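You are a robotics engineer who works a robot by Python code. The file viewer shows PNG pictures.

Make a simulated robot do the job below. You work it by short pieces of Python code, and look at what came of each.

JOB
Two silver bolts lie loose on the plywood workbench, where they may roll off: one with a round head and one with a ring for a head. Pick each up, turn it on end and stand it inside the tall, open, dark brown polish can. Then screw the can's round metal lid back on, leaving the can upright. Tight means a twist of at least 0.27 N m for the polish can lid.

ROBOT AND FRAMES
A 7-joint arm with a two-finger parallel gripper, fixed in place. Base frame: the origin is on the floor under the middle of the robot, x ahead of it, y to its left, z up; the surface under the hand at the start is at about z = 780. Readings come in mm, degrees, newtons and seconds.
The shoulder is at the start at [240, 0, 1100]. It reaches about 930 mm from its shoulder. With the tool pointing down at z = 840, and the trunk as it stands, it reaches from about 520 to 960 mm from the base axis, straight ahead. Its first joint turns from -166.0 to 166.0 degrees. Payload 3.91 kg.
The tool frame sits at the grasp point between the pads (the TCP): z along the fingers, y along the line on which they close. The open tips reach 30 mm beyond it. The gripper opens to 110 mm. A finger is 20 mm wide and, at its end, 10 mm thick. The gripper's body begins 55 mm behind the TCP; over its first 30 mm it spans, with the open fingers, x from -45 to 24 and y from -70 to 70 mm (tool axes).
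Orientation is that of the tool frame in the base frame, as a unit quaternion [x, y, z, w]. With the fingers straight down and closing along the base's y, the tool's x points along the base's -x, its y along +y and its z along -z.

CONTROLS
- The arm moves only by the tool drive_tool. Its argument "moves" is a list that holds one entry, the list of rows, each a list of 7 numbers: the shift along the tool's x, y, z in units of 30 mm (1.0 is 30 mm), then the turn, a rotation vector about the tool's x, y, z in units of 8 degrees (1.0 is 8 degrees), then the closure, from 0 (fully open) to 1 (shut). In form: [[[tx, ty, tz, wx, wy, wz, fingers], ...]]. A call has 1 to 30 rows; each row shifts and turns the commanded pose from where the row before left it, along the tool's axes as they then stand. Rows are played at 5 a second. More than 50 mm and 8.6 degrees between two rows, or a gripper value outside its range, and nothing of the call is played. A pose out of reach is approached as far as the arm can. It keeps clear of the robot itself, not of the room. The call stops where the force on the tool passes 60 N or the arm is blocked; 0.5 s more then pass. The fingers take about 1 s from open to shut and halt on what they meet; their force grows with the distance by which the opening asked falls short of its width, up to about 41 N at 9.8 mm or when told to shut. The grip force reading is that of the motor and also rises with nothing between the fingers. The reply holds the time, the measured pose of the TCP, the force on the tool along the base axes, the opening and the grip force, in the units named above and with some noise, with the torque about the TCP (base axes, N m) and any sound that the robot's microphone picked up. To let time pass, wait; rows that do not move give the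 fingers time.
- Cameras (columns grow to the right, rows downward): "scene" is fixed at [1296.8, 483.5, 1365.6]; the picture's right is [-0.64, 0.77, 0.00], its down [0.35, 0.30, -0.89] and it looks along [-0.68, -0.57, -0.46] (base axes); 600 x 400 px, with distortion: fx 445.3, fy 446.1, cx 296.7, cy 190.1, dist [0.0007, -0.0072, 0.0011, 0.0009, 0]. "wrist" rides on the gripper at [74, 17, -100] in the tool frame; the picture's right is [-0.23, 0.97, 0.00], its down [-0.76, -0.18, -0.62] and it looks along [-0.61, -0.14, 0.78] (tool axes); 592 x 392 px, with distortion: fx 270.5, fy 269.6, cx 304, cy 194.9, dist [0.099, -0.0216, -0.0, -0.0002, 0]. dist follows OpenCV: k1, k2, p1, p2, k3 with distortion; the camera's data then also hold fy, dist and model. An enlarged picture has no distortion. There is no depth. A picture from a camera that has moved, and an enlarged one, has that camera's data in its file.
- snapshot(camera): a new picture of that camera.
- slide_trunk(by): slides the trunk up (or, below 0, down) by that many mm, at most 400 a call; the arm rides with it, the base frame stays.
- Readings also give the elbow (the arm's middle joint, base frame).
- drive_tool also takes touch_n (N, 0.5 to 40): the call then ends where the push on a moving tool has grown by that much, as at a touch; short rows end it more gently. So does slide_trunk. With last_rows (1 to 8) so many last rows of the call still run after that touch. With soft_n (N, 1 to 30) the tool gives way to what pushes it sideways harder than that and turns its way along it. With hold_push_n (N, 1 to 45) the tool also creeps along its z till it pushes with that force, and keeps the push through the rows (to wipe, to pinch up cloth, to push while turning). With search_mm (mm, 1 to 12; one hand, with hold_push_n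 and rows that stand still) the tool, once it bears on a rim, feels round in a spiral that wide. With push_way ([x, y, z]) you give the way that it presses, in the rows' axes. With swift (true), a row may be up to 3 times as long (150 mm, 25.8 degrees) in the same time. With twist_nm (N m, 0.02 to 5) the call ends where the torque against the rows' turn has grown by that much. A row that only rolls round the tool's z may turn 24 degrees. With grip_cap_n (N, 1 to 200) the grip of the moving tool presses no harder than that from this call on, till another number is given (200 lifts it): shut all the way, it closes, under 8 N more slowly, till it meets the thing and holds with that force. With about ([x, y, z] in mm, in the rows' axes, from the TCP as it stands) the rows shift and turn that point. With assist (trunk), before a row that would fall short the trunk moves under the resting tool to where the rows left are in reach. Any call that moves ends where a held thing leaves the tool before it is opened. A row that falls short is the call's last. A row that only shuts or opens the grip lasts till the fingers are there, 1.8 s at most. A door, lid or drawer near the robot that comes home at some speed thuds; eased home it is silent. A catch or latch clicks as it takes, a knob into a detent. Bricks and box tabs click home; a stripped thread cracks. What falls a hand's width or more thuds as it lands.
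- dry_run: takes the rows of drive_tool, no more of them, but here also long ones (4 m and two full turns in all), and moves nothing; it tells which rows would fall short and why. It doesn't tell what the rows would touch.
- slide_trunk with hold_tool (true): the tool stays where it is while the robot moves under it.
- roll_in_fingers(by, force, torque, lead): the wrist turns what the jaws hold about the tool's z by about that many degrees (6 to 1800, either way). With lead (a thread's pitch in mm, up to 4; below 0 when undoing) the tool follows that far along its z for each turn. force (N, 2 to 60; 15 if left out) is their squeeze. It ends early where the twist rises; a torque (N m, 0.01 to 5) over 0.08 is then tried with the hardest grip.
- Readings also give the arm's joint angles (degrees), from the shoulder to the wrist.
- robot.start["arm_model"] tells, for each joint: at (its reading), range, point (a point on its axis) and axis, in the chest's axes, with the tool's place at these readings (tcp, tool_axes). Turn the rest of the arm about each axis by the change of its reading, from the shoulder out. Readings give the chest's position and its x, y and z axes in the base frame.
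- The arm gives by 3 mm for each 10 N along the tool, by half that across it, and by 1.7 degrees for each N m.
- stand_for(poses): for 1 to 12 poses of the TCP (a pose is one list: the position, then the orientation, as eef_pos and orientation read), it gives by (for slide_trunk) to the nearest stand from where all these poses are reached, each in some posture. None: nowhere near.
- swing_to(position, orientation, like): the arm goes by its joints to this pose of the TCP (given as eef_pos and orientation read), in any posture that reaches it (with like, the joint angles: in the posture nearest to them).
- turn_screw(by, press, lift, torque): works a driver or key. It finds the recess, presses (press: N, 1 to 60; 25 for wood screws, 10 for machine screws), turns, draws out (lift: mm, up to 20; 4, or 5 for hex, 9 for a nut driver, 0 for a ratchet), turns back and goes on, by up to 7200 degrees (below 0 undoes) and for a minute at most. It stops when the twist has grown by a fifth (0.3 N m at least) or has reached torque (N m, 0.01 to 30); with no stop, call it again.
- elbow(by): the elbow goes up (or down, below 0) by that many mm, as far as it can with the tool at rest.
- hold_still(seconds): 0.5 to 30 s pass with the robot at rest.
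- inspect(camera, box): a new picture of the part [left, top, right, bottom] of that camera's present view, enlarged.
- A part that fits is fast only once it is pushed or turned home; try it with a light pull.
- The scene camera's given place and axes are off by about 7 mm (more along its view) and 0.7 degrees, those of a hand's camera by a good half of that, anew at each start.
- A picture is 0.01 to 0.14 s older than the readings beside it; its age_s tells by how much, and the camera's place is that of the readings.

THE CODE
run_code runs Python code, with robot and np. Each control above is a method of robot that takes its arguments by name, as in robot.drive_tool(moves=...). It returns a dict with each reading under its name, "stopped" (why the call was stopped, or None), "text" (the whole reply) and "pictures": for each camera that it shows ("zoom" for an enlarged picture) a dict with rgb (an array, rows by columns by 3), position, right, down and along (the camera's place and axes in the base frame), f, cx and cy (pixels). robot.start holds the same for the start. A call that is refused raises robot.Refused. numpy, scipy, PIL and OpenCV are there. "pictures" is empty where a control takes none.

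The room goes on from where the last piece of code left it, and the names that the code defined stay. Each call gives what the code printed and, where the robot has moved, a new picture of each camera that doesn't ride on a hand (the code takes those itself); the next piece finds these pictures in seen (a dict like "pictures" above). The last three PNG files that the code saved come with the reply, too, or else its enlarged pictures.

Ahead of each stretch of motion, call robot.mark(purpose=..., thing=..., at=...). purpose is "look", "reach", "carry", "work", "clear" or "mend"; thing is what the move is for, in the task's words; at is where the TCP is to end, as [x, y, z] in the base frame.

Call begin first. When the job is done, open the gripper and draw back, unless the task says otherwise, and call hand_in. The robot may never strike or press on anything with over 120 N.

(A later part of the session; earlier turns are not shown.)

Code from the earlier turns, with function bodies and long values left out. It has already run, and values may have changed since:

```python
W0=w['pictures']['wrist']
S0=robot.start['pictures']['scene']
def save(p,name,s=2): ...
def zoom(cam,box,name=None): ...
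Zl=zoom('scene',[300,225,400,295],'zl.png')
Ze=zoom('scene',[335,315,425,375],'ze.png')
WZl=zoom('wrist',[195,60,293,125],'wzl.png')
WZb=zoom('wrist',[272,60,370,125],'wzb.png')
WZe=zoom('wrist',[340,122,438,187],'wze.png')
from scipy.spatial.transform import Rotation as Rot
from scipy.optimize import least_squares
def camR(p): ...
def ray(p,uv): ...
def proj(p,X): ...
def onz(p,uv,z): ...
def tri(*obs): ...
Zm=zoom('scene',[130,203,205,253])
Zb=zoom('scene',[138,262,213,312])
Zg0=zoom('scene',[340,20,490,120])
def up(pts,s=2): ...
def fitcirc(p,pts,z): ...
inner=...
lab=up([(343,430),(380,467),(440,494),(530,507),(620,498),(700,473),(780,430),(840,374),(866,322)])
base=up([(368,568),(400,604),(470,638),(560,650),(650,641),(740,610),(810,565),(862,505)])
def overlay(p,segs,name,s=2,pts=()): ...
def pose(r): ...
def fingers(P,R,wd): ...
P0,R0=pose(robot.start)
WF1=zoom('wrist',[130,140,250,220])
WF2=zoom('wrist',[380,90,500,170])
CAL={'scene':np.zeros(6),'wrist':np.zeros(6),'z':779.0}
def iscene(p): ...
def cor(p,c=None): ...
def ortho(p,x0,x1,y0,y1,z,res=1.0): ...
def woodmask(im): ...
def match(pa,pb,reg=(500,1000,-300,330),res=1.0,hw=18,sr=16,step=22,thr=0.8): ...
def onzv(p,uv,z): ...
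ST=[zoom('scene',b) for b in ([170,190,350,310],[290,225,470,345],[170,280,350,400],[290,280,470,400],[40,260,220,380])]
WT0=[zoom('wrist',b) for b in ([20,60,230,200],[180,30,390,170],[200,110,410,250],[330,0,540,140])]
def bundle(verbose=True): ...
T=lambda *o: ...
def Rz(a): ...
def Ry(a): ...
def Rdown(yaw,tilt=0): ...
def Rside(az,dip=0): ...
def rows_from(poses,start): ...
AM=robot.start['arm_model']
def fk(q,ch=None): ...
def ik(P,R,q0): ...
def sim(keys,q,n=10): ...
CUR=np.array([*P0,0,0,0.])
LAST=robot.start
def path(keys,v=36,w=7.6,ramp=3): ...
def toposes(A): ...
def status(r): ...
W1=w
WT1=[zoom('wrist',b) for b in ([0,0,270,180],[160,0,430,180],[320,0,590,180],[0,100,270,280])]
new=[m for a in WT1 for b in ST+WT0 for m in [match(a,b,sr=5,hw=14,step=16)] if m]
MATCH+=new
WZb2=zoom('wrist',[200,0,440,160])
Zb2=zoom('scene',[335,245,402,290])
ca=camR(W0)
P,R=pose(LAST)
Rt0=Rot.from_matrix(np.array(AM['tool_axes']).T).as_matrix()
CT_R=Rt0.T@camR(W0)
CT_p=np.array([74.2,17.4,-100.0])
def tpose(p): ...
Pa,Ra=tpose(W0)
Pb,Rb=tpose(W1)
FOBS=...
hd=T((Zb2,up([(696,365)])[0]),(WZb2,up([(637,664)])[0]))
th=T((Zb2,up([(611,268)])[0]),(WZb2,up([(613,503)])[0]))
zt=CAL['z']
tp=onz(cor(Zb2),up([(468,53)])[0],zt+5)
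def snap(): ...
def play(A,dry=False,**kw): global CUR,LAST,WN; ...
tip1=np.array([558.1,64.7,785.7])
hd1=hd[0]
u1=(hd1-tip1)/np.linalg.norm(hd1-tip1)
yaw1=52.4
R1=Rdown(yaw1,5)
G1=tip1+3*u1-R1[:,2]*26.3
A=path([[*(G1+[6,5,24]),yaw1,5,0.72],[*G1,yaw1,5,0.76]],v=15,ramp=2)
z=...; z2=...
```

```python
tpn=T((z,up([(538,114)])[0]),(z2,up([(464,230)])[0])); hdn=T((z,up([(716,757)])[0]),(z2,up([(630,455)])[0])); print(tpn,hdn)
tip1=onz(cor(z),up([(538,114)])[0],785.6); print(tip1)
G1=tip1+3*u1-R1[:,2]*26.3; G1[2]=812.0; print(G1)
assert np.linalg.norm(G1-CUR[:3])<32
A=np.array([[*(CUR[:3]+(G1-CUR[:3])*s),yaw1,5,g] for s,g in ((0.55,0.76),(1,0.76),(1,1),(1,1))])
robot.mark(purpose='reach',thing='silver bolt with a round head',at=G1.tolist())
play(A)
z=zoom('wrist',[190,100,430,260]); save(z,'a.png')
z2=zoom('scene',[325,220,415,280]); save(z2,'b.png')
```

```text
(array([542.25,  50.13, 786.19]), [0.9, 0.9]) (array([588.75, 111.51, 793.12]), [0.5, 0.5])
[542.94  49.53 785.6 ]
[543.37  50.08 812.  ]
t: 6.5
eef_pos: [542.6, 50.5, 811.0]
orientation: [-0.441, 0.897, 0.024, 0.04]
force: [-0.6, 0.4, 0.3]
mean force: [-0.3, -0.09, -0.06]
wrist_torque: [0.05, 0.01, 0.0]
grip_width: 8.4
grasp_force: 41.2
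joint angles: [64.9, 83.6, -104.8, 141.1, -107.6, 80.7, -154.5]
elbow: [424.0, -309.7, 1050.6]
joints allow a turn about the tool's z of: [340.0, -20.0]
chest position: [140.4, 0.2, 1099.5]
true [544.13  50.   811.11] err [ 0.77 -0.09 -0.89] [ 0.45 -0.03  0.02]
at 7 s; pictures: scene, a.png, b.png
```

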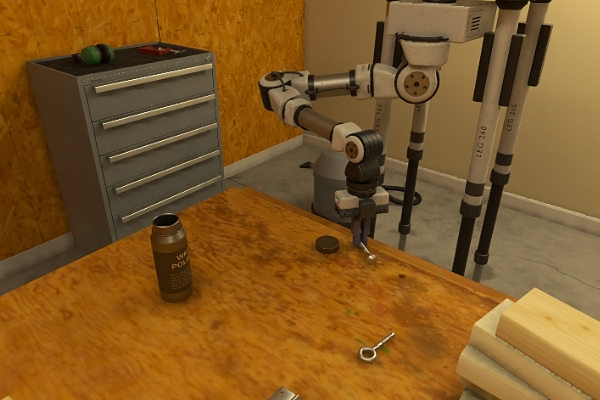

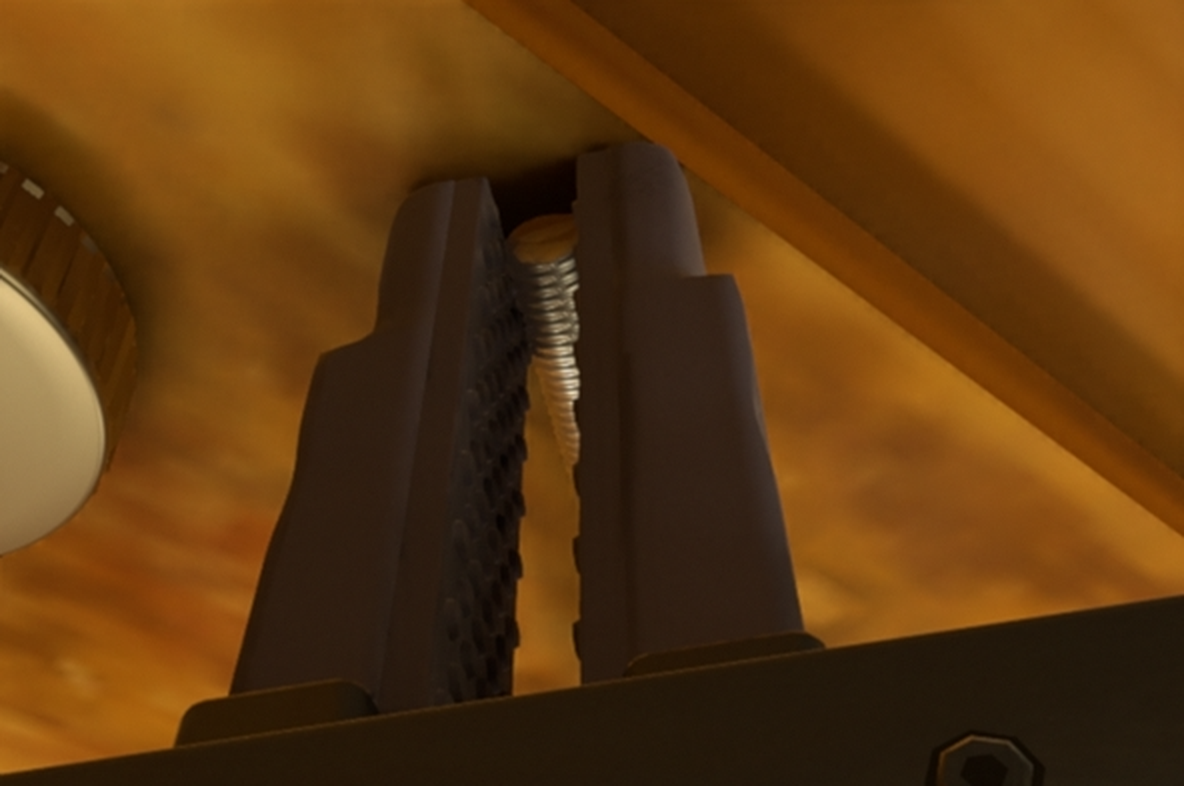

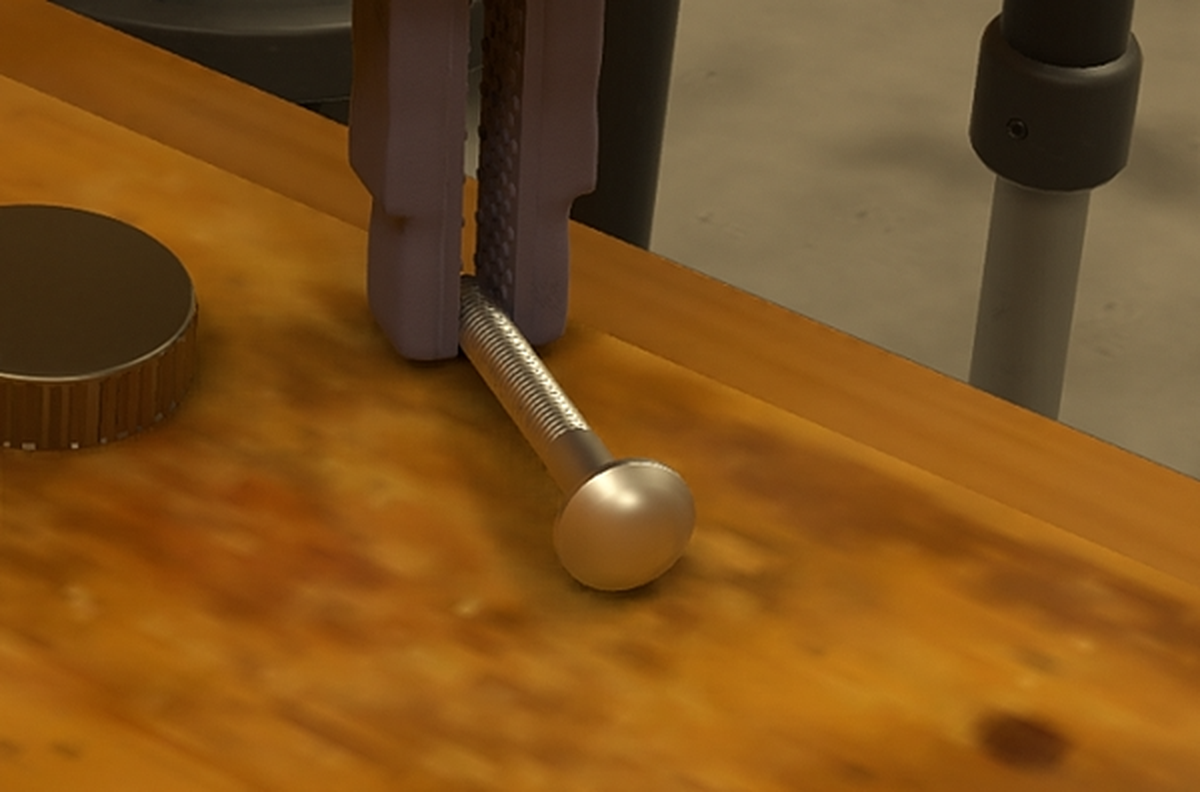

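```python
can=np.array([915.2,-135.3,946.9])
def boxpts(x0,x1,y0,y1,z0,z1,n=5):
    return np.array([[x,y,z] for x in np.linspace(x0,x1,n) for y in np.linspace(y0,y1,n) for z in np.linspace(z0,z1,n)])
HAND=np.vstack([boxpts(-45,24,-70,70,-120,-55,7),boxpts(-55,55,-55,55,-260,-120),boxpts(55,100,-5,40,-130,-85)])
FING=boxpts(-10,10,-25,25,-55,30,7); BOLT=boxpts(-85,0,-12,12,13,37,7)
def clear(A,pts):
    out=[]
    for P,R,_ in toposes(A):
        X=pts@R.T+P
        dr=np.maximum(0,np.linalg.norm(X[:,:2]-can[:2],axis=1)-33); dz=np.maximum(0,X[:,2]-can[2])
        out.append(np.hypot(dr,dz).min())
    return np.round(out)
AZ=52; YS=AZ-180; Rs=Rdown(YS,-90)
H1=can-Rs[:,2]*25.3+[0,0,98]
A=path([[555,50,860,40,3,1],[700,-10,1000,-45,-30,1],[*H1,YS,-90,1]],v=30,w=8.3,ramp=2)
print(len(A),clear(A,BOLT),clear(A,HAND))
if play(A,dry=True):
    robot.mark(purpose='carry',thing='silver bolt with a round head',at=(H1-[0,0,86]).tolist())
    play(A)
    def circ(c,r,z=None):
        t=np.linspace(0,2*np.pi,60); return np.c_[c[0]+r*np.cos(t),c[1]+r*np.sin(t),np.full(60,c[2] if z is None else z)]
    overlay(cor(WN),[circ(can,21.5)],'a.png')
    z2=zoom('scene',[80,140,245,250]); overlay(cor(z2),[circ(can,21.5)]+fingers(*tpose(WN),9.2),'b.png')
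```

```text
28 [358. 348. 331. 312. 293. 273. 254. 236. 219. 203. 190. 177. 163. 150. 139. 128. 117. 107.  96.  85.  72.  58.  42.  24.   7.  10.  12.  13.] [304. 299. 289. 278. 267. 256. 246. 237. 229. 222. 214. 201. 185. 165. 144. 125. 108.  95.  86.  80.  77.  75.  74.  75.  76.  75.  73.  71.]
28 every row is in reach
t: 12.6
eef_pos: [899.0, -154.4, 1046.1]
orientation: [0.635, 0.31, 0.635, -0.31]
force: [0.1, 0.0, -0.3]
wrist_torque: [0.0, 0.04, -0.01]
grip_width: 8.4
grasp_force: 40.9
joint angles: [64.3, 68.8, -68.4, 72.7, -37.5, 51.9, -73.7]
elbow: [419.7, -291.7, 983.7]
joints allow a turn about the tool's z of: [300.0, -110.0]
chest position: [140.4, 0.2, 1100.2]
true [ 896.93 -153.21 1044.99] err [-2.69  2.02  0.09] [ 0.08 -0.08  0.08]
at 13 s; pictures: scene, a.png, b.png
```

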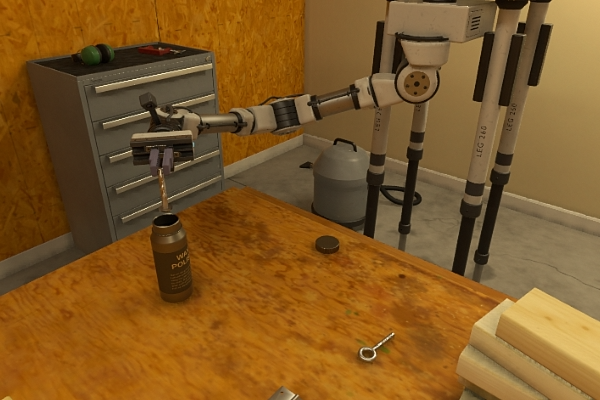

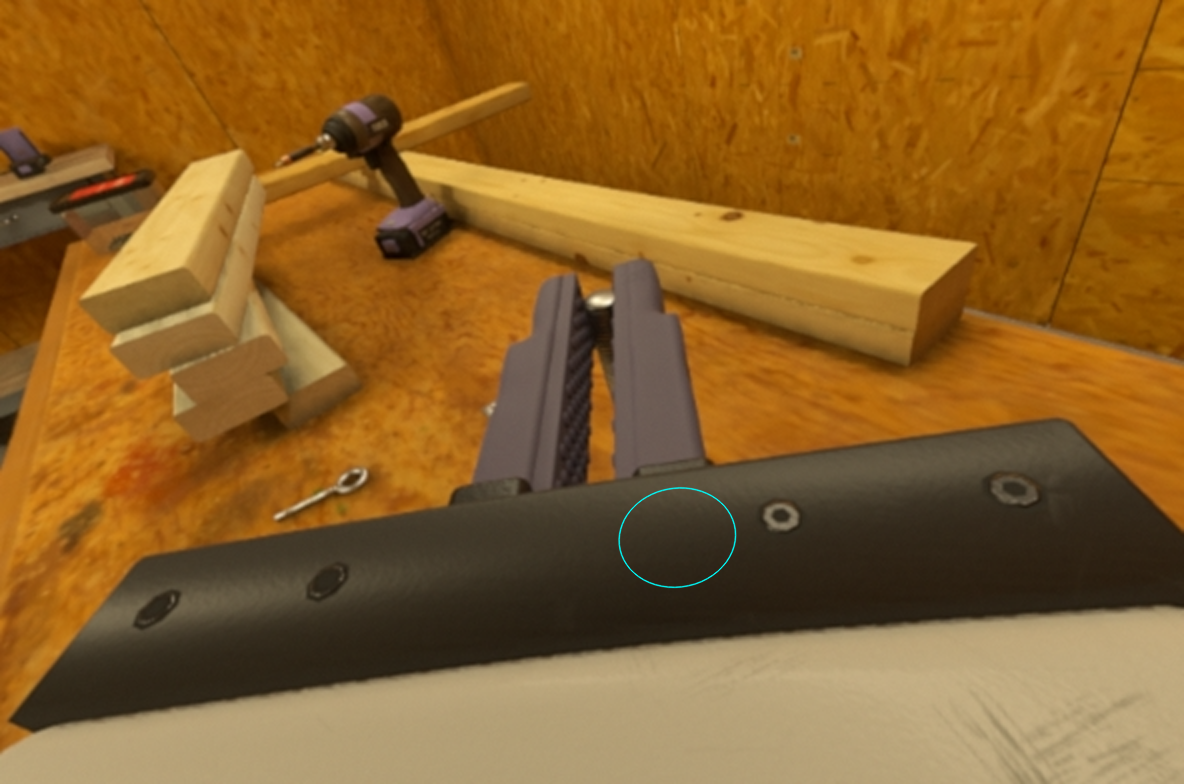

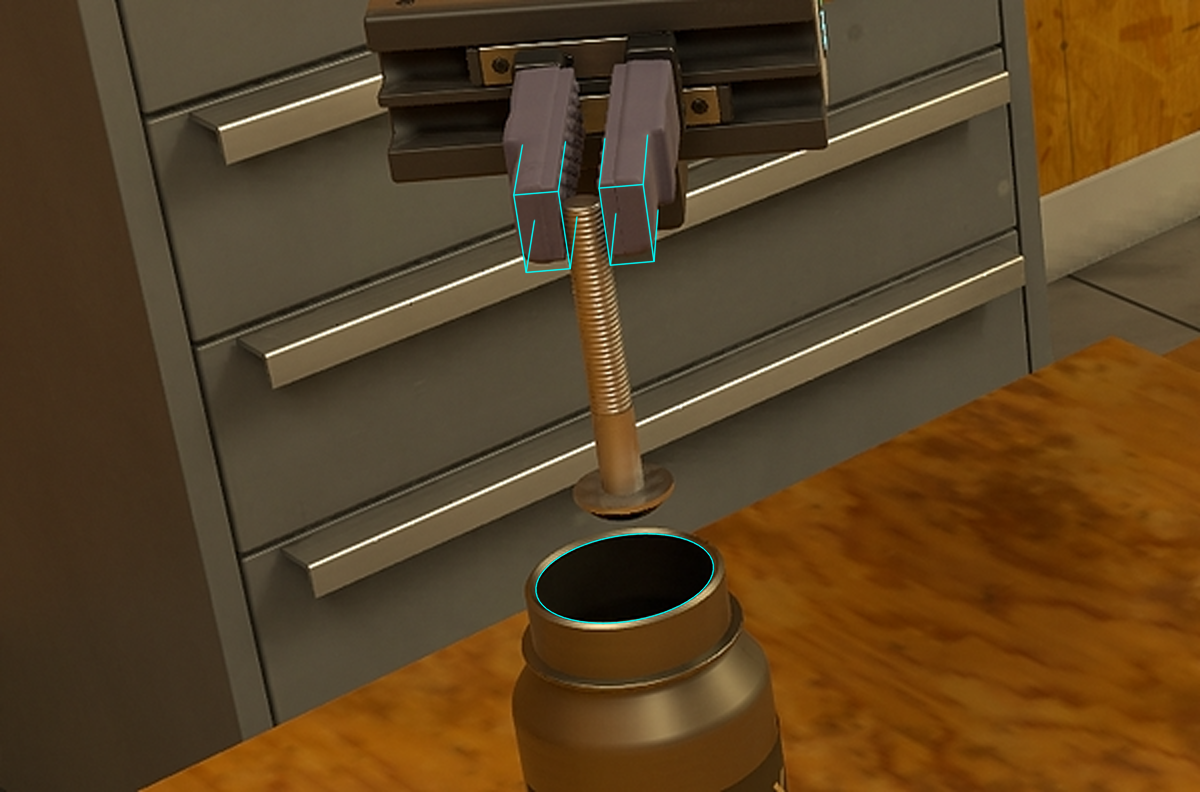

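```python
def key(p): return tuple(np.round(p['position'],1))
STN={}
def apply(p,c,d=None):
    R=camR(p); o=np.array(p['position'],float)
    if d is not None:
        P,_=tpose(p); D=Rot.from_rotvec(np.radians(d[3:])).as_matrix(); o=P+d[:3]+D@(o-P); R=D@R
    q=dict(p); q['position']=o+R@c[:3]; q['right'],q['down'],q['along']=(R@Rot.from_rotvec(np.radians(c[3:])).as_matrix()).T
    return q
def cor(p): return apply(p,CAL['scene']) if iscene(p) else apply(p,CAL['wrist'],STN.get(key(p)))
W3=WN
Zf=zoom('scene',[130,148,196,192]); overlay(cor(Zf),[],'a.png')
WT3=[zoom('wrist',b) for b in ([0,150,180,290],[110,90,290,240],[330,130,590,230])]
new=[m for a in WT3 for b in ST+WT0 for m in [match(a,b,reg=(500,1150,-300,450),sr=6,hw=18,step=20,thr=0.75)] if m]
print([len(m[2]) for m in new]); MATCH+=new
WF3=zoom('wrist',[255,115,345,175]); save(WF3,'b.png')
overlay(cor(WT0[2]),[circ(can,31.6,781.4),circ(can,32.4,804)],'c.png')
for zz in (800,805): print(fitcirc(cor(Zb),lab,zz))
```

```text
[10, 1, 8, 2, 5]
(array([ 912.11, -140.06,   32.64]), np.float64(0.18992208179167136))
(array([ 915.48, -134.55,   32.35]), np.float64(0.18824395850391795))
at 13 s; pictures: a.png, b.png, c.png
```

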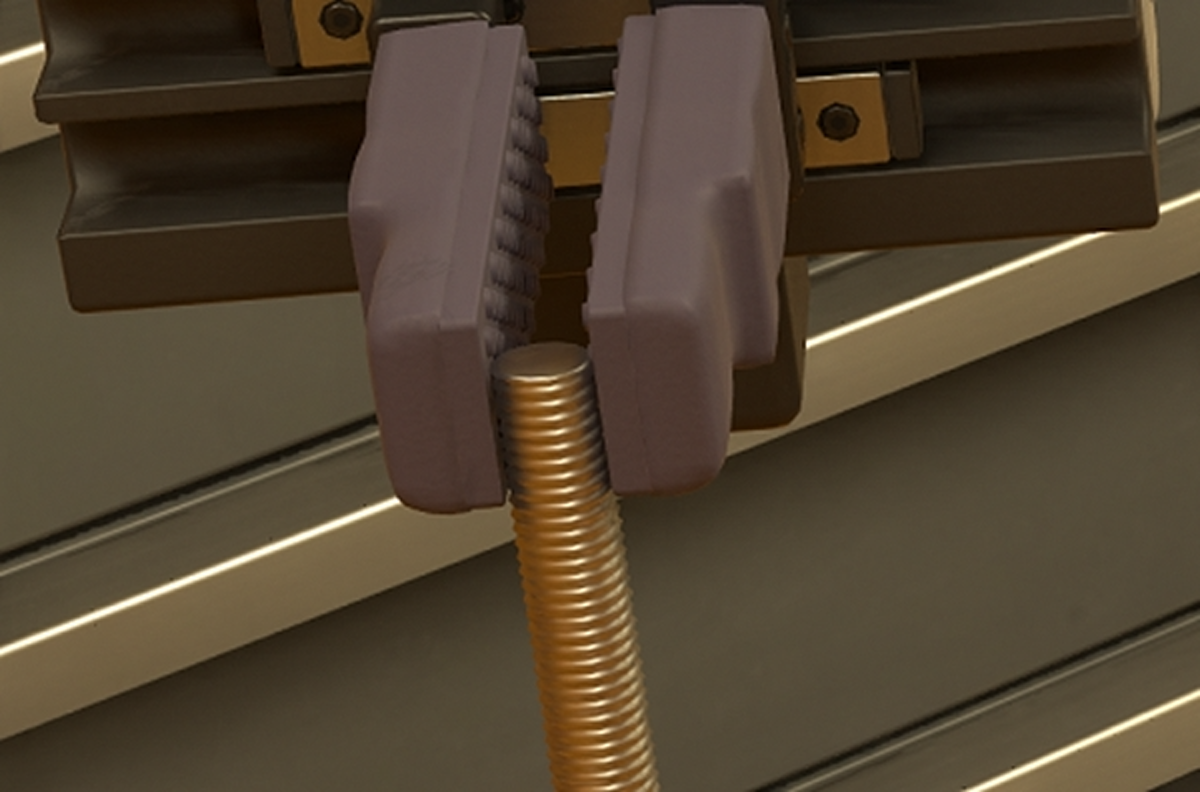

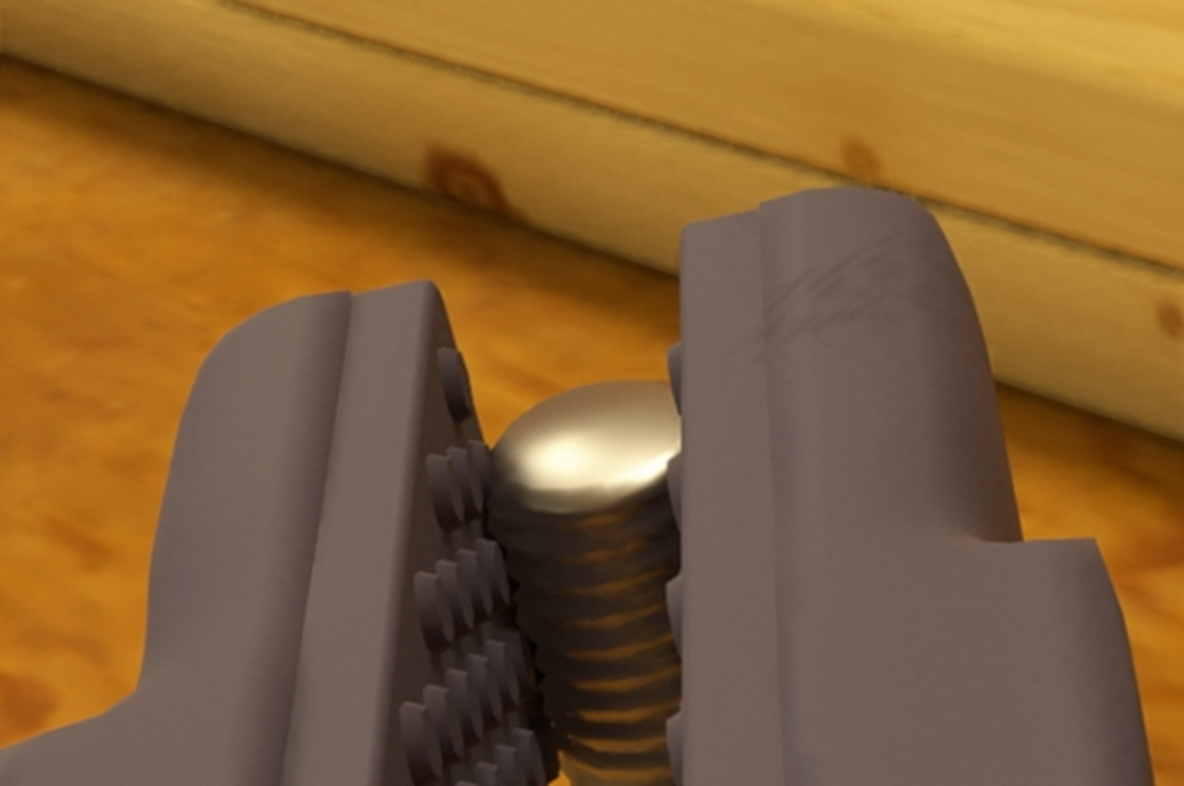

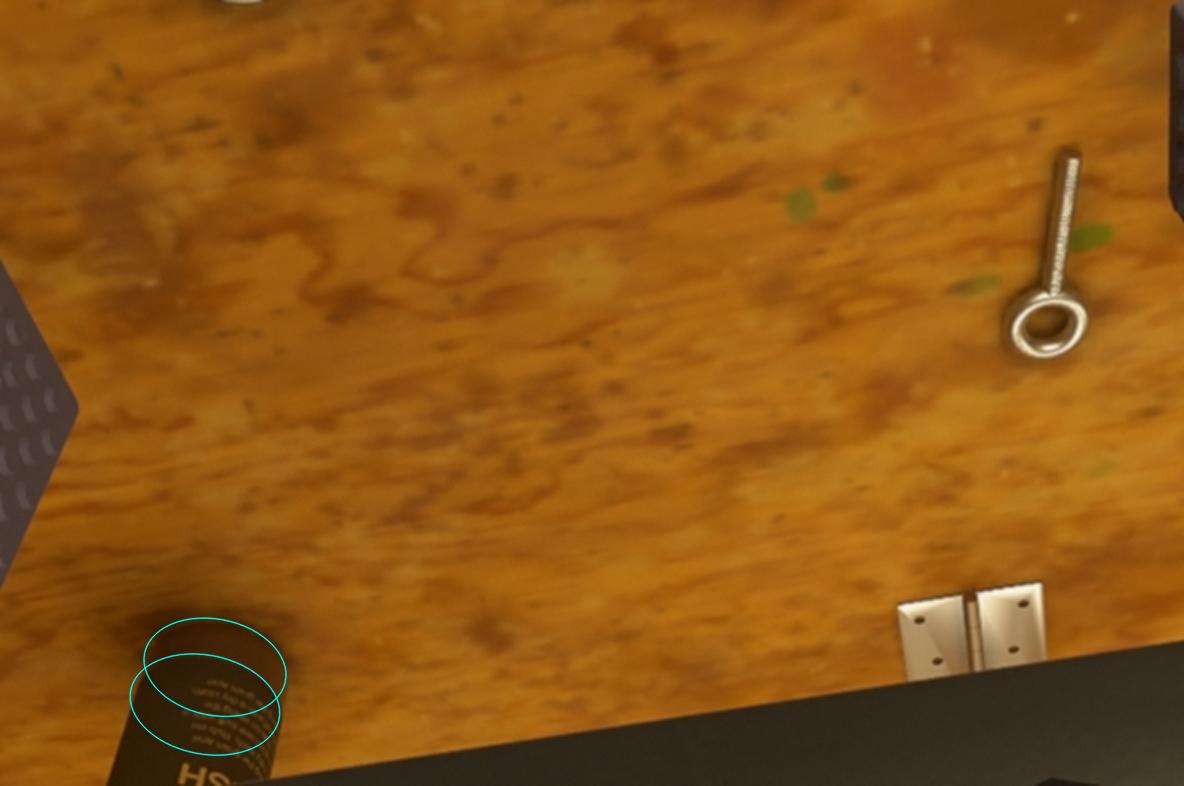

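```python
FO=[(WF1,W0,110,[(-1,1),(-1,-1)],FOBS[0][5]),(WF2,W0,110,[(1,1),(1,-1)],FOBS[1][5]),(Zg0,W0,110,[(-1,-1),(-1,1),(1,-1)],FOBS[2][5]),
    (Zb2,W1,38.6,[(-1,-1),(1,-1)],FOBS[3][5]),(WZb2,W1,38.6,[(-1,1),(1,1)],FOBS[4][5]),
    (Zf,W3,8.4,[(1,1),(1,-1),(-1,1),(-1,-1)],up([(480,321),(505,504),(588,311),(613,496)])),(WF3,W3,8.4,[(-1,1),(1,1)],up([(434,278),(681,226)]))]
def bundle(verbose=True):
    ks=sorted({key(p) for m in MATCH for p in m[:2] if not iscene(p)}|{key(f[1]) for f in FO}|{key(p) for p,_ in MOUTH if not iscene(p)})
    def res(x):
        cs,cw,z,g,hwid=x[:6],x[6:12],x[12],x[13],x[14]; cm=x[15:19]; D=dict(zip(ks,x[19:].reshape(-1,7))); cache={}
        def C(p):
            if id(p) not in cache: cache[id(p)]=apply(p,cs) if iscene(p) else apply(p,cw,D[key(p)][:6])
            return cache[id(p)]
        r=[cs/np.array([5,5,8,.5,.5,.5]),cw/np.array([3,3,4,.3,.3,.3]),[(z-780)/2,(g-0.5)/0.7,(hwid-10)/0.5],(x[19:].reshape(-1,7)/np.array([.6,.6,.6,.15,.15,.15,.7])).ravel()]
        for pa,pb,ua,ub in MATCH: r.append(((onzv(C(pa),ua,z)-onzv(C(pb),ub,z))[:,:2]/0.4).ravel())
        r.append((np.linalg.norm(onzv(C(Zb),np.array(base),z+1)[:,:2]-cm[:2],axis=1)-31.6)/3)
        for p,uv in MOUTH: r.append((np.linalg.norm(onzv(C(p),np.array(uv),cm[2])[:,:2]-cm[:2],axis=1)-cm[3])/0.3)
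        for p,st,wd,cs_,uv in FO:
            P,R=tpose(st); d=D[key(st)]; P=P+d[:3]; R=Rot.from_rotvec(np.radians(d[3:6])).as_matrix()@R
            X=np.array([[xx*hwid,s*(wd/2+g+d[6]/2),30] for s,xx in cs_])@R.T+P
            q=C(p); dep=((X-q['position'])@np.array(q['along']))[:,None]
            r.append(((proj(q,X)-np.array(uv))*dep/p['f']/(0.3 if iscene(p) else 0.15)).ravel())
        return np.concatenate(r)
    x0=np.r_[CAL['scene'],CAL['wrist'],CAL['z'],0.5,10,can,21.5,np.concatenate([np.r_[STN.get(k,np.zeros(6)),0] for k in ks])]
    s=least_squares(res,x0,loss='soft_l1',max_nfev=25)
    CAL['scene'],CAL['wrist'],CAL['z'],CAL['mouth']=s.x[:6],s.x[6:12],s.x[12],s.x[15:19]
    for k,d in zip(ks,s.x[19:].reshape(-1,7)): STN[k]=d[:6]
    sd=np.sqrt(np.diag(np.linalg.inv(s.jac.T@s.jac)))
    if verbose: print(s.x[:19],'\nsd',sd[:19],'\n',s.x[19:].reshape(-1,7),'\nmedian',np.median(np.abs(s.fun)),'fingers',s.fun[-2*sum(len(f[4]) for f in FO):])
MOUTH=[(Zm,inner)]
bundle()
def tp2(p):
    P,R=tpose(p); d=STN.get(key(p),np.zeros(6)); return P+d[:3],Rot.from_rotvec(np.radians(d[3:])).as_matrix()@R
top=T((Zf,up([(544,360)])[0]),(WF3,up([(606,445)])[0])); P,R=tp2(W3); print(top,R.T@(top[0]-P),P)
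print('head',onz(cor(z2),up([(623,490)])[0],top[0][2]-76.5))
```

```text
[   5.74   -0.82    1.35   -0.09    0.1    -0.24    1.63    1.72    2.61   -0.29   -0.19   -0.31  780.51    0.52    9.67  916.4  -133.24  946.83
   21.48] 
sd [1.37 0.45 1.48 0.01 0.08 0.04 0.23 0.26 0.29 0.1  0.08 0.07 0.51 0.27 0.07 1.01 1.4  0.93 0.11] 
 [[-0.09  0.08 -0.46 -0.04  0.05  0.09  0.19]
 [ 0.49  0.18 -0.02  0.05  0.04  0.05 -1.07]
 [-0.27 -0.33  0.4  -0.04  0.07 -0.    0.52]] 
median 0.14365014410481436 fingers [-0.46  0.55  0.12 -0.88 -0.19 -0.09 -0.2   0.17  0.03 -0.76 -0.98 -0.48 -1.31  0.38 -0.45 -0.3   0.44 -0.03  0.48  0.13  0.33 -0.39 -1.11 -0.45
  0.12  0.6  -0.47 -0.07  0.34  0.24  0.43 -0.06 -0.14 -0.01]
(array([ 912.68, -133.34, 1048.55]), [0.2, 0.2]) [ 3.14  0.22 25.79] [ 896.66 -153.54 1045.4 ]
head [ 914.63 -130.8   972.05]
at 13 s; pictures: none, as the robot has not moved
```

```python
can=CAL['mouth'][:3].copy()
D1=can-Rs[:,2]*26.3+[0,0,13.0]
A=path([[D1[0],D1[1],1028,YS,-90,1],[*D1,YS,-90,1]],v=14,ramp=2)
robot.mark(purpose='carry',thing='silver bolt with a round head',at=D1.tolist())
play(A); W4=WN
WM4=zoom('wrist',[220,110,400,230]); overlay(cor(WM4),[circ(can,21.5)],'a.png')
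ZM4=zoom('scene',[125,190,207,245]); overlay(cor(ZM4),[circ(can,21.5)],'b.png')
```

```text
t: 14.8
eef_pos: [901.7, -155.2, 959.5]
orientation: [0.636, 0.311, 0.635, -0.311]
force: [0.1, 0.8, -0.9]
wrist_torque: [0.0, 0.01, 0.0]
grip_width: 8.4
grasp_force: 40.8
joint angles: [62.6, 61.5, -68.8, 67.5, -39.0, 54.9, -82.1]
elbow: [421.2, -272.8, 941.8]
joints allow a turn about the tool's z of: [300.0, -100.0]
chest position: [140.5, 0.2, 1100.2]
true [ 900.12 -154.51  960.7 ] err [-0.09 -0.54  0.88] [-0.01 -0.03  0.24]
at 15 s; pictures: scene, a.png, b.png
```

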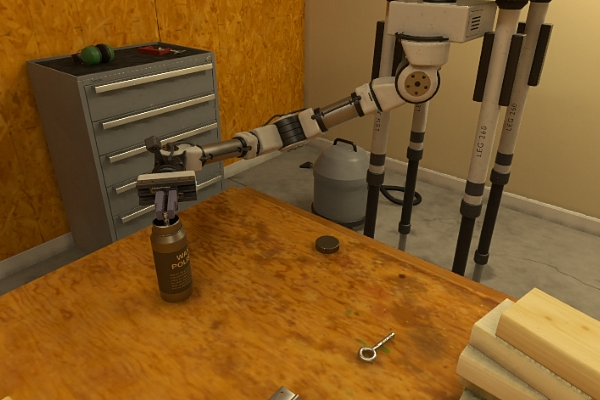

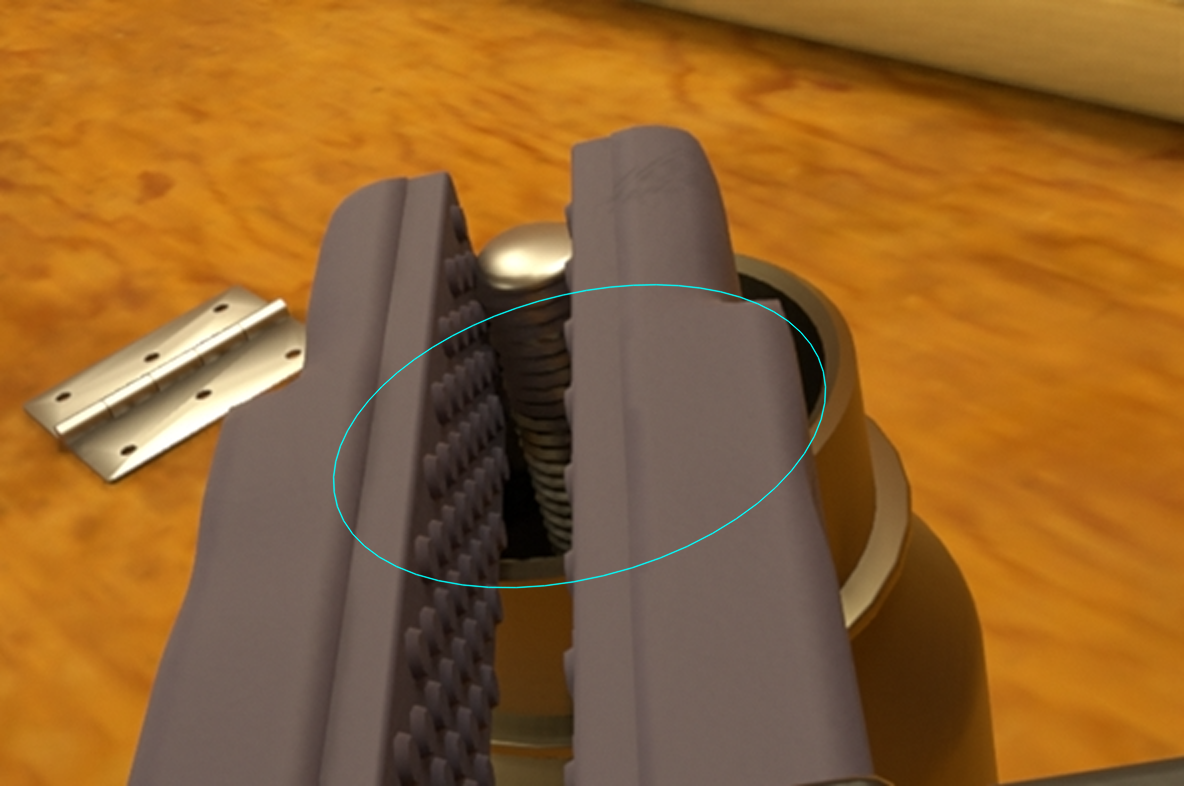

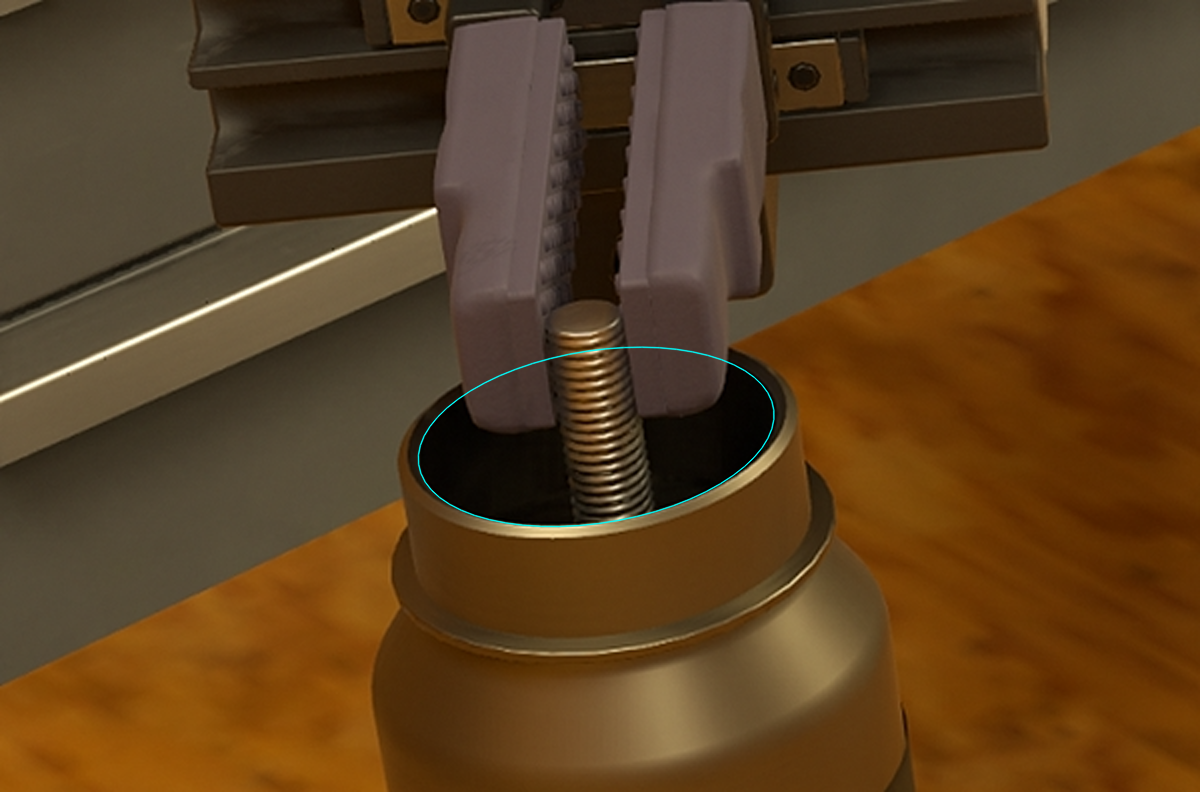

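```python
MOUTH.append((WM4,up([(742,274),(780,288),(808,315),(823,345),(826,372),(819,402),(503,560),(545,558)])))
FO+=[(ZM4,W4,8.4,[(1,1),(1,-1),(-1,1),(-1,-1)],up([(536,290),(555,426),(620,282),(640,418)])),(WM4,W4,8.4,[(-1,1),(1,1)],up([(447,171),(571,145)]))]
bundle(); can=CAL['mouth'][:3].copy(); P,R=tp2(W4); print('mouth in tool',R.T@(can-P))
robot.mark(purpose='clear',thing='silver bolt with a round head',at=P.tolist())
Pn,_=tpose(WN)
LAST=robot.drive_tool(moves=[[[0,0,0,0,0,0,0.8],[0,0,0,0,0,0,0.8]]]); print(LAST['text']); CUR[5]=0.8
WN=snap()
WM5=zoom('wrist',[220,110,400,230]); overlay(cor(WM5),[circ(can,21.5)],'a.png')
z2=zoom('scene',[80,190,260,310]); overlay(cor(z2),[circ(can,21.5)],'b.png')
ec=T((Ze,(215,259)),(WZe,(286,276)))[0]; et=T((Ze,(387,126)),(WZe,(312,95)))[0]; print(ec,et)
z3=zoom('scene',[305,295,455,395]); overlay(cor(z3),[np.array([ec,et]),circ(ec,17.5)],'c.png')
```

```text
[   5.49   -0.95    0.43   -0.09    0.1    -0.24    1.7     1.71    2.47   -0.3    -0.21   -0.3   780.5     0.64    9.69  917.46 -132.25  947.79
   21.46] 
sd [1.31 0.39 1.21 0.01 0.08 0.04 0.22 0.26 0.26 0.1  0.08 0.07 0.47 0.22 0.06 0.54 0.57 0.49 0.09] 
 [[-0.07  0.07 -0.16 -0.03  0.06  0.1   0.07]
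 [ 0.6   0.16  0.02  0.05  0.05  0.06 -1.27]
 [ 0.01 -0.63  0.58 -0.03  0.05 -0.02  0.29]
 [-0.37  0.18 -0.4  -0.02  0.01  0.01  0.4 ]] 
median 0.14952984190756524 fingers [-0.68  0.62 -0.02 -0.73 -0.34 -0.13 -0.33  0.24 -0.08 -0.69 -1.07 -0.43 -1.33  0.38 -0.52 -0.25  0.38 -0.01  0.24  0.17  0.12 -0.39 -1.04 -0.47
  0.19  0.64 -0.36 -0.09  0.44  0.28  0.16 -0.03 -0.34  0.   -0.61  0.29  0.24 -0.09 -0.31  0.13 -0.28 -0.35  0.86 -0.11  0.64 -0.2 ]
mouth in tool [-12.5    0.48  28.3 ]
t: 15.6
eef_pos: [901.6, -155.0, 959.8]
orientation: [0.636, 0.31, 0.636, -0.309]
force: [-0.5, 0.6, 0.2]
mean force: [0.29, 0.12, -0.15]
wrist_torque: [-0.04, 0.01, -0.02]
grip_width: 22.5
grasp_force: 0.1
joint angles: [62.8, 61.5, -68.9, 67.8, -39.1, 54.6, -82.0]
elbow: [416.6, -271.5, 940.1]
joints allow a turn about the tool's z of: [300.0, -100.0]
trunk travel left (down, up): [-615.0, 67.0]
chest position: [140.4, 0.2, 1100.2]
chest axes: [[1.0, 0.0, 0.0], [0.0, 1.0, 0.0], [0.0, 0.0, 1.0]]
[809.82 237.98 784.86] [742.16 248.81 784.87]
at 16 s; pictures: scene, a.png, b.png, c.png
```

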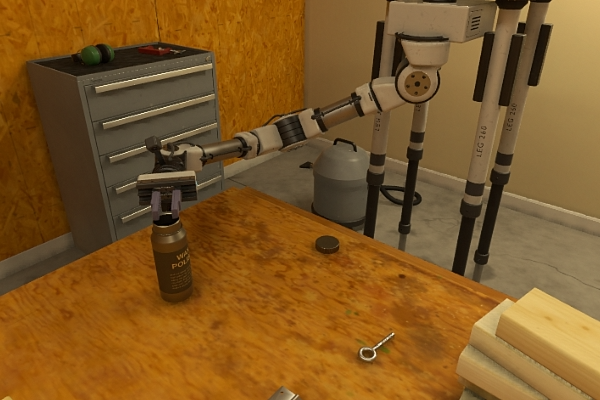

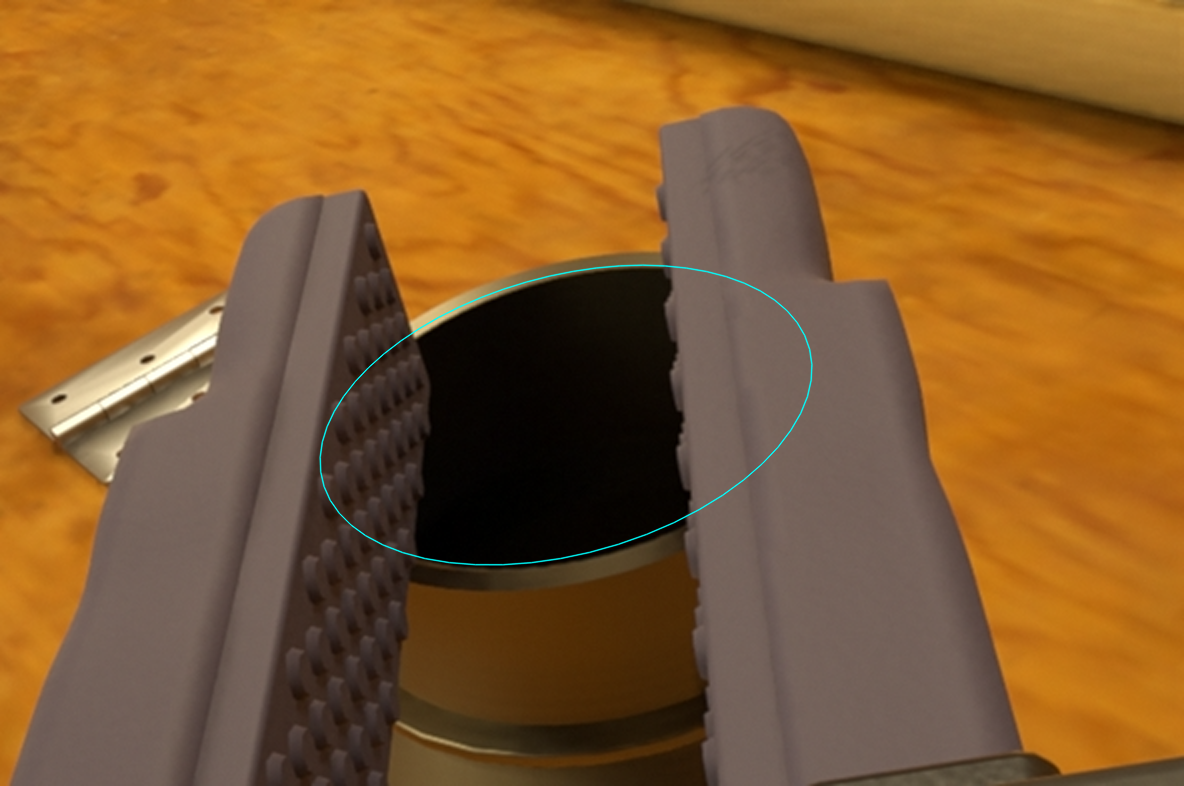

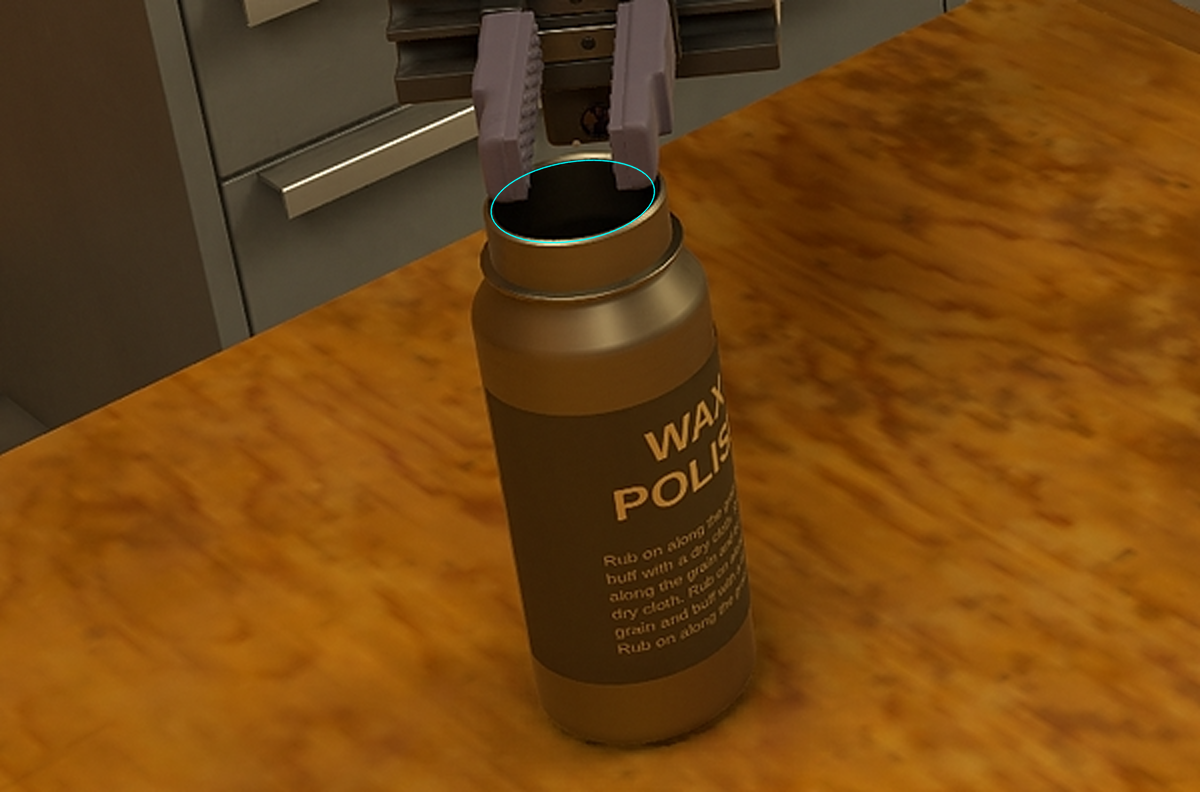

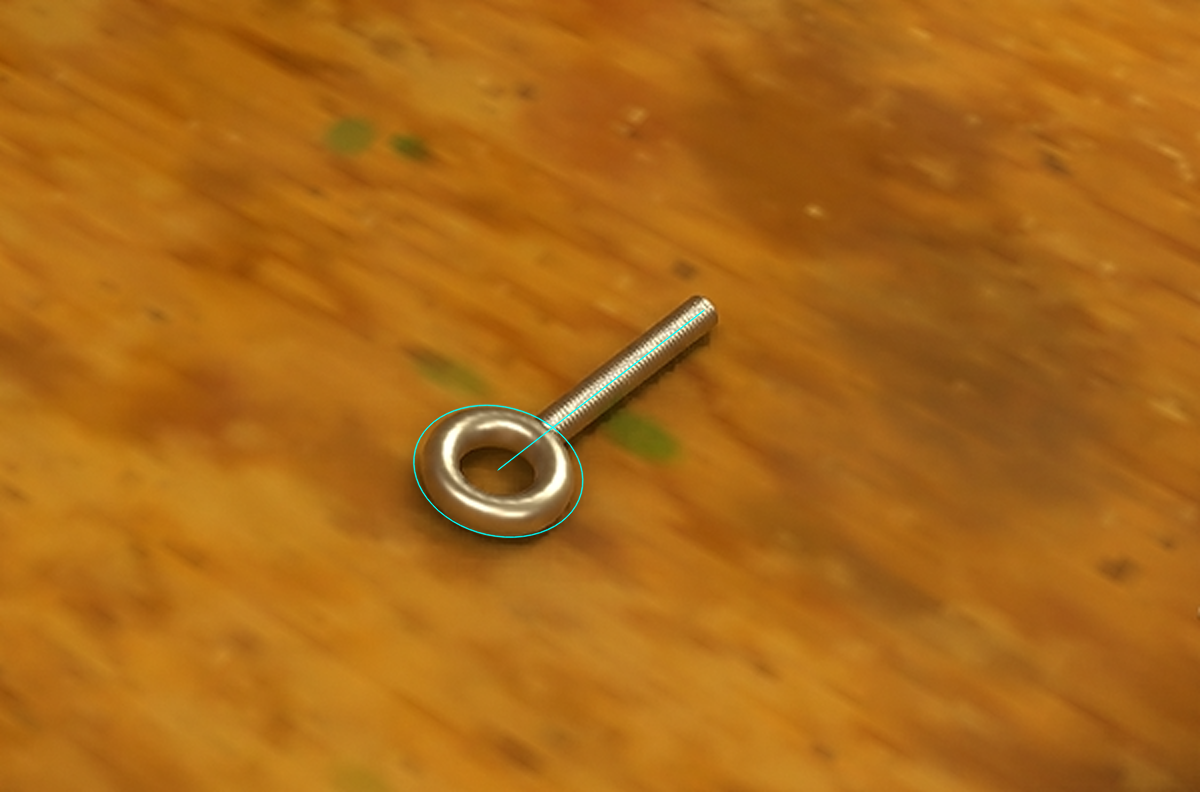

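```python
print('stack',T((S0,(506.5,298.5)),(W0,(487.5,111))), T((S0,(535,288)),(W0,(590,95))))
for zz in (800,850,900,950): print(zz,onz(cor(W0),(487.5,111),zz),onz(cor(W0),(478,133),zz),onz(cor(S0),(458,360),zz))
u2=(ec-et)/np.linalg.norm(ec-et); yaw2=np.degrees(np.arctan2(u2[1],u2[0])); print(yaw2)
G2=et+3*u2; G2[2]=811.3
c=CUR[:3]
A=path([[c[0]-14,c[1]+4,c[2]+28,YS+6,-84,0.78],[790,70,975,-62,-28,0.74],[G2[0],G2[1],G2[2]+32,yaw2,0,0.74]],v=32,w=8.2,ramp=2)
print(len(A),clear(A,FING),clear(A,HAND)); print(A[-8:]); play(A,dry=True)
```

```text
stack (array([670.14, 373.71, 886.76]), [21.2, 21.2]) (array([658.31, 426.87, 930.58]), [2.3, 2.3])
800 [721.72 399.7  800.  ] [760.71 391.95 800.  ] [738.62 361.33 800.  ]
850 [694.37 371.87 850.  ] [729.11 364.96 850.  ] [787.54 372.44 850.  ]
900 [667.01 344.04 900.  ] [697.52 337.97 900.  ] [836.46 383.55 900.  ]
950 [639.65 316.21 950.  ] [665.92 310.99 950.  ] [885.38 394.66 950.  ]
-9.09088741821553
21 [ 11.  26.  24.  21.  23.  38.  55.  73.  95. 119. 147. 176. 203. 224. 245. 267. 289. 313. 336. 351. 358.] [ 52.  58.  59.  51.  38.  27.  31.  36.  49.  77. 110. 139. 164. 184. 199. 217. 236. 256. 278. 293. 302.]
[[777.81 110.08 961.97 -50.47 -20.57   0.74]
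 [771.15 133.91 947.45 -43.49 -16.47   0.74]
 [764.88 157.88 929.13 -36.39 -12.59   0.74]
 [759.18 181.25 908.67 -29.41  -9.03   0.74]
 [754.06 203.87 887.25 -22.6   -5.79   0.74]
 [749.4  226.12 865.33 -15.86  -2.79   0.74]
 [746.51 240.92 850.64 -11.35  -0.91   0.74]
 [745.12 248.34 843.3   -9.09  -0.     0.74]]
21 every row is in reach
at 16 s; pictures: scene
```

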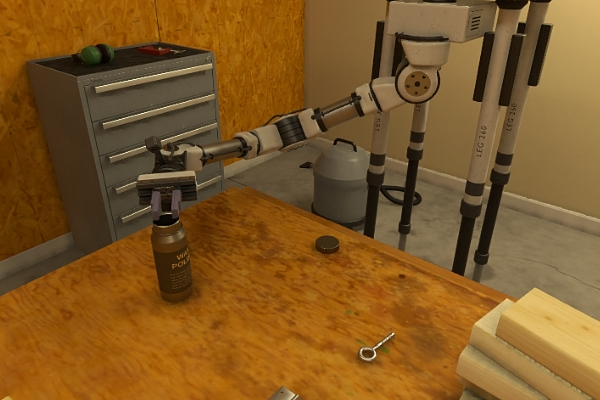

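```python
for a,b in (((536,288.5),(41,149)),((500,315),(90,134)),((506.5,298.5),(56,172)),((472.5,326),(107,152)),((458.5,357),(137,169))):
    X,e=T((S0,a),(W3,b)); print(X,e,proj(cor(W0),X)*2)
print(T((W0,(487.5,111)),(W3,(41,149))))
Rg=Rdown(yaw2)
bx=[np.array([[-45,70,z],[24,70,z],[24,-70,z],[-45,-70,z],[-45,70,z]])@Rg.T+G2 for z in (-55,-120)]
overlay(cor(W0),bx,'a.png'); overlay(cor(W3),bx,'b.png'); overlay(cor(S0),bx,'c.png')
```

```text
[718.88 432.13 970.1 ] [0.3, 0.3] [[1196.07  316.4 ]]
[796.7  411.06 968.  ] [1.8, 1.8] [[1104.4   417.92]]
[716.49 400.6  933.6 ] [0.0, 0.0] [[1087.87  293.79]]
[801.57 383.84 935.63] [1.7, 1.7] [[1026.12  399.36]]
[821.78 379.24 887.87] [1.9, 1.9] [[978.83 381.8 ]]
(array([693.14, 344.01, 955.84]), [52.2, 52.2])
at 16 s; pictures: a.png, b.png, c.png
```

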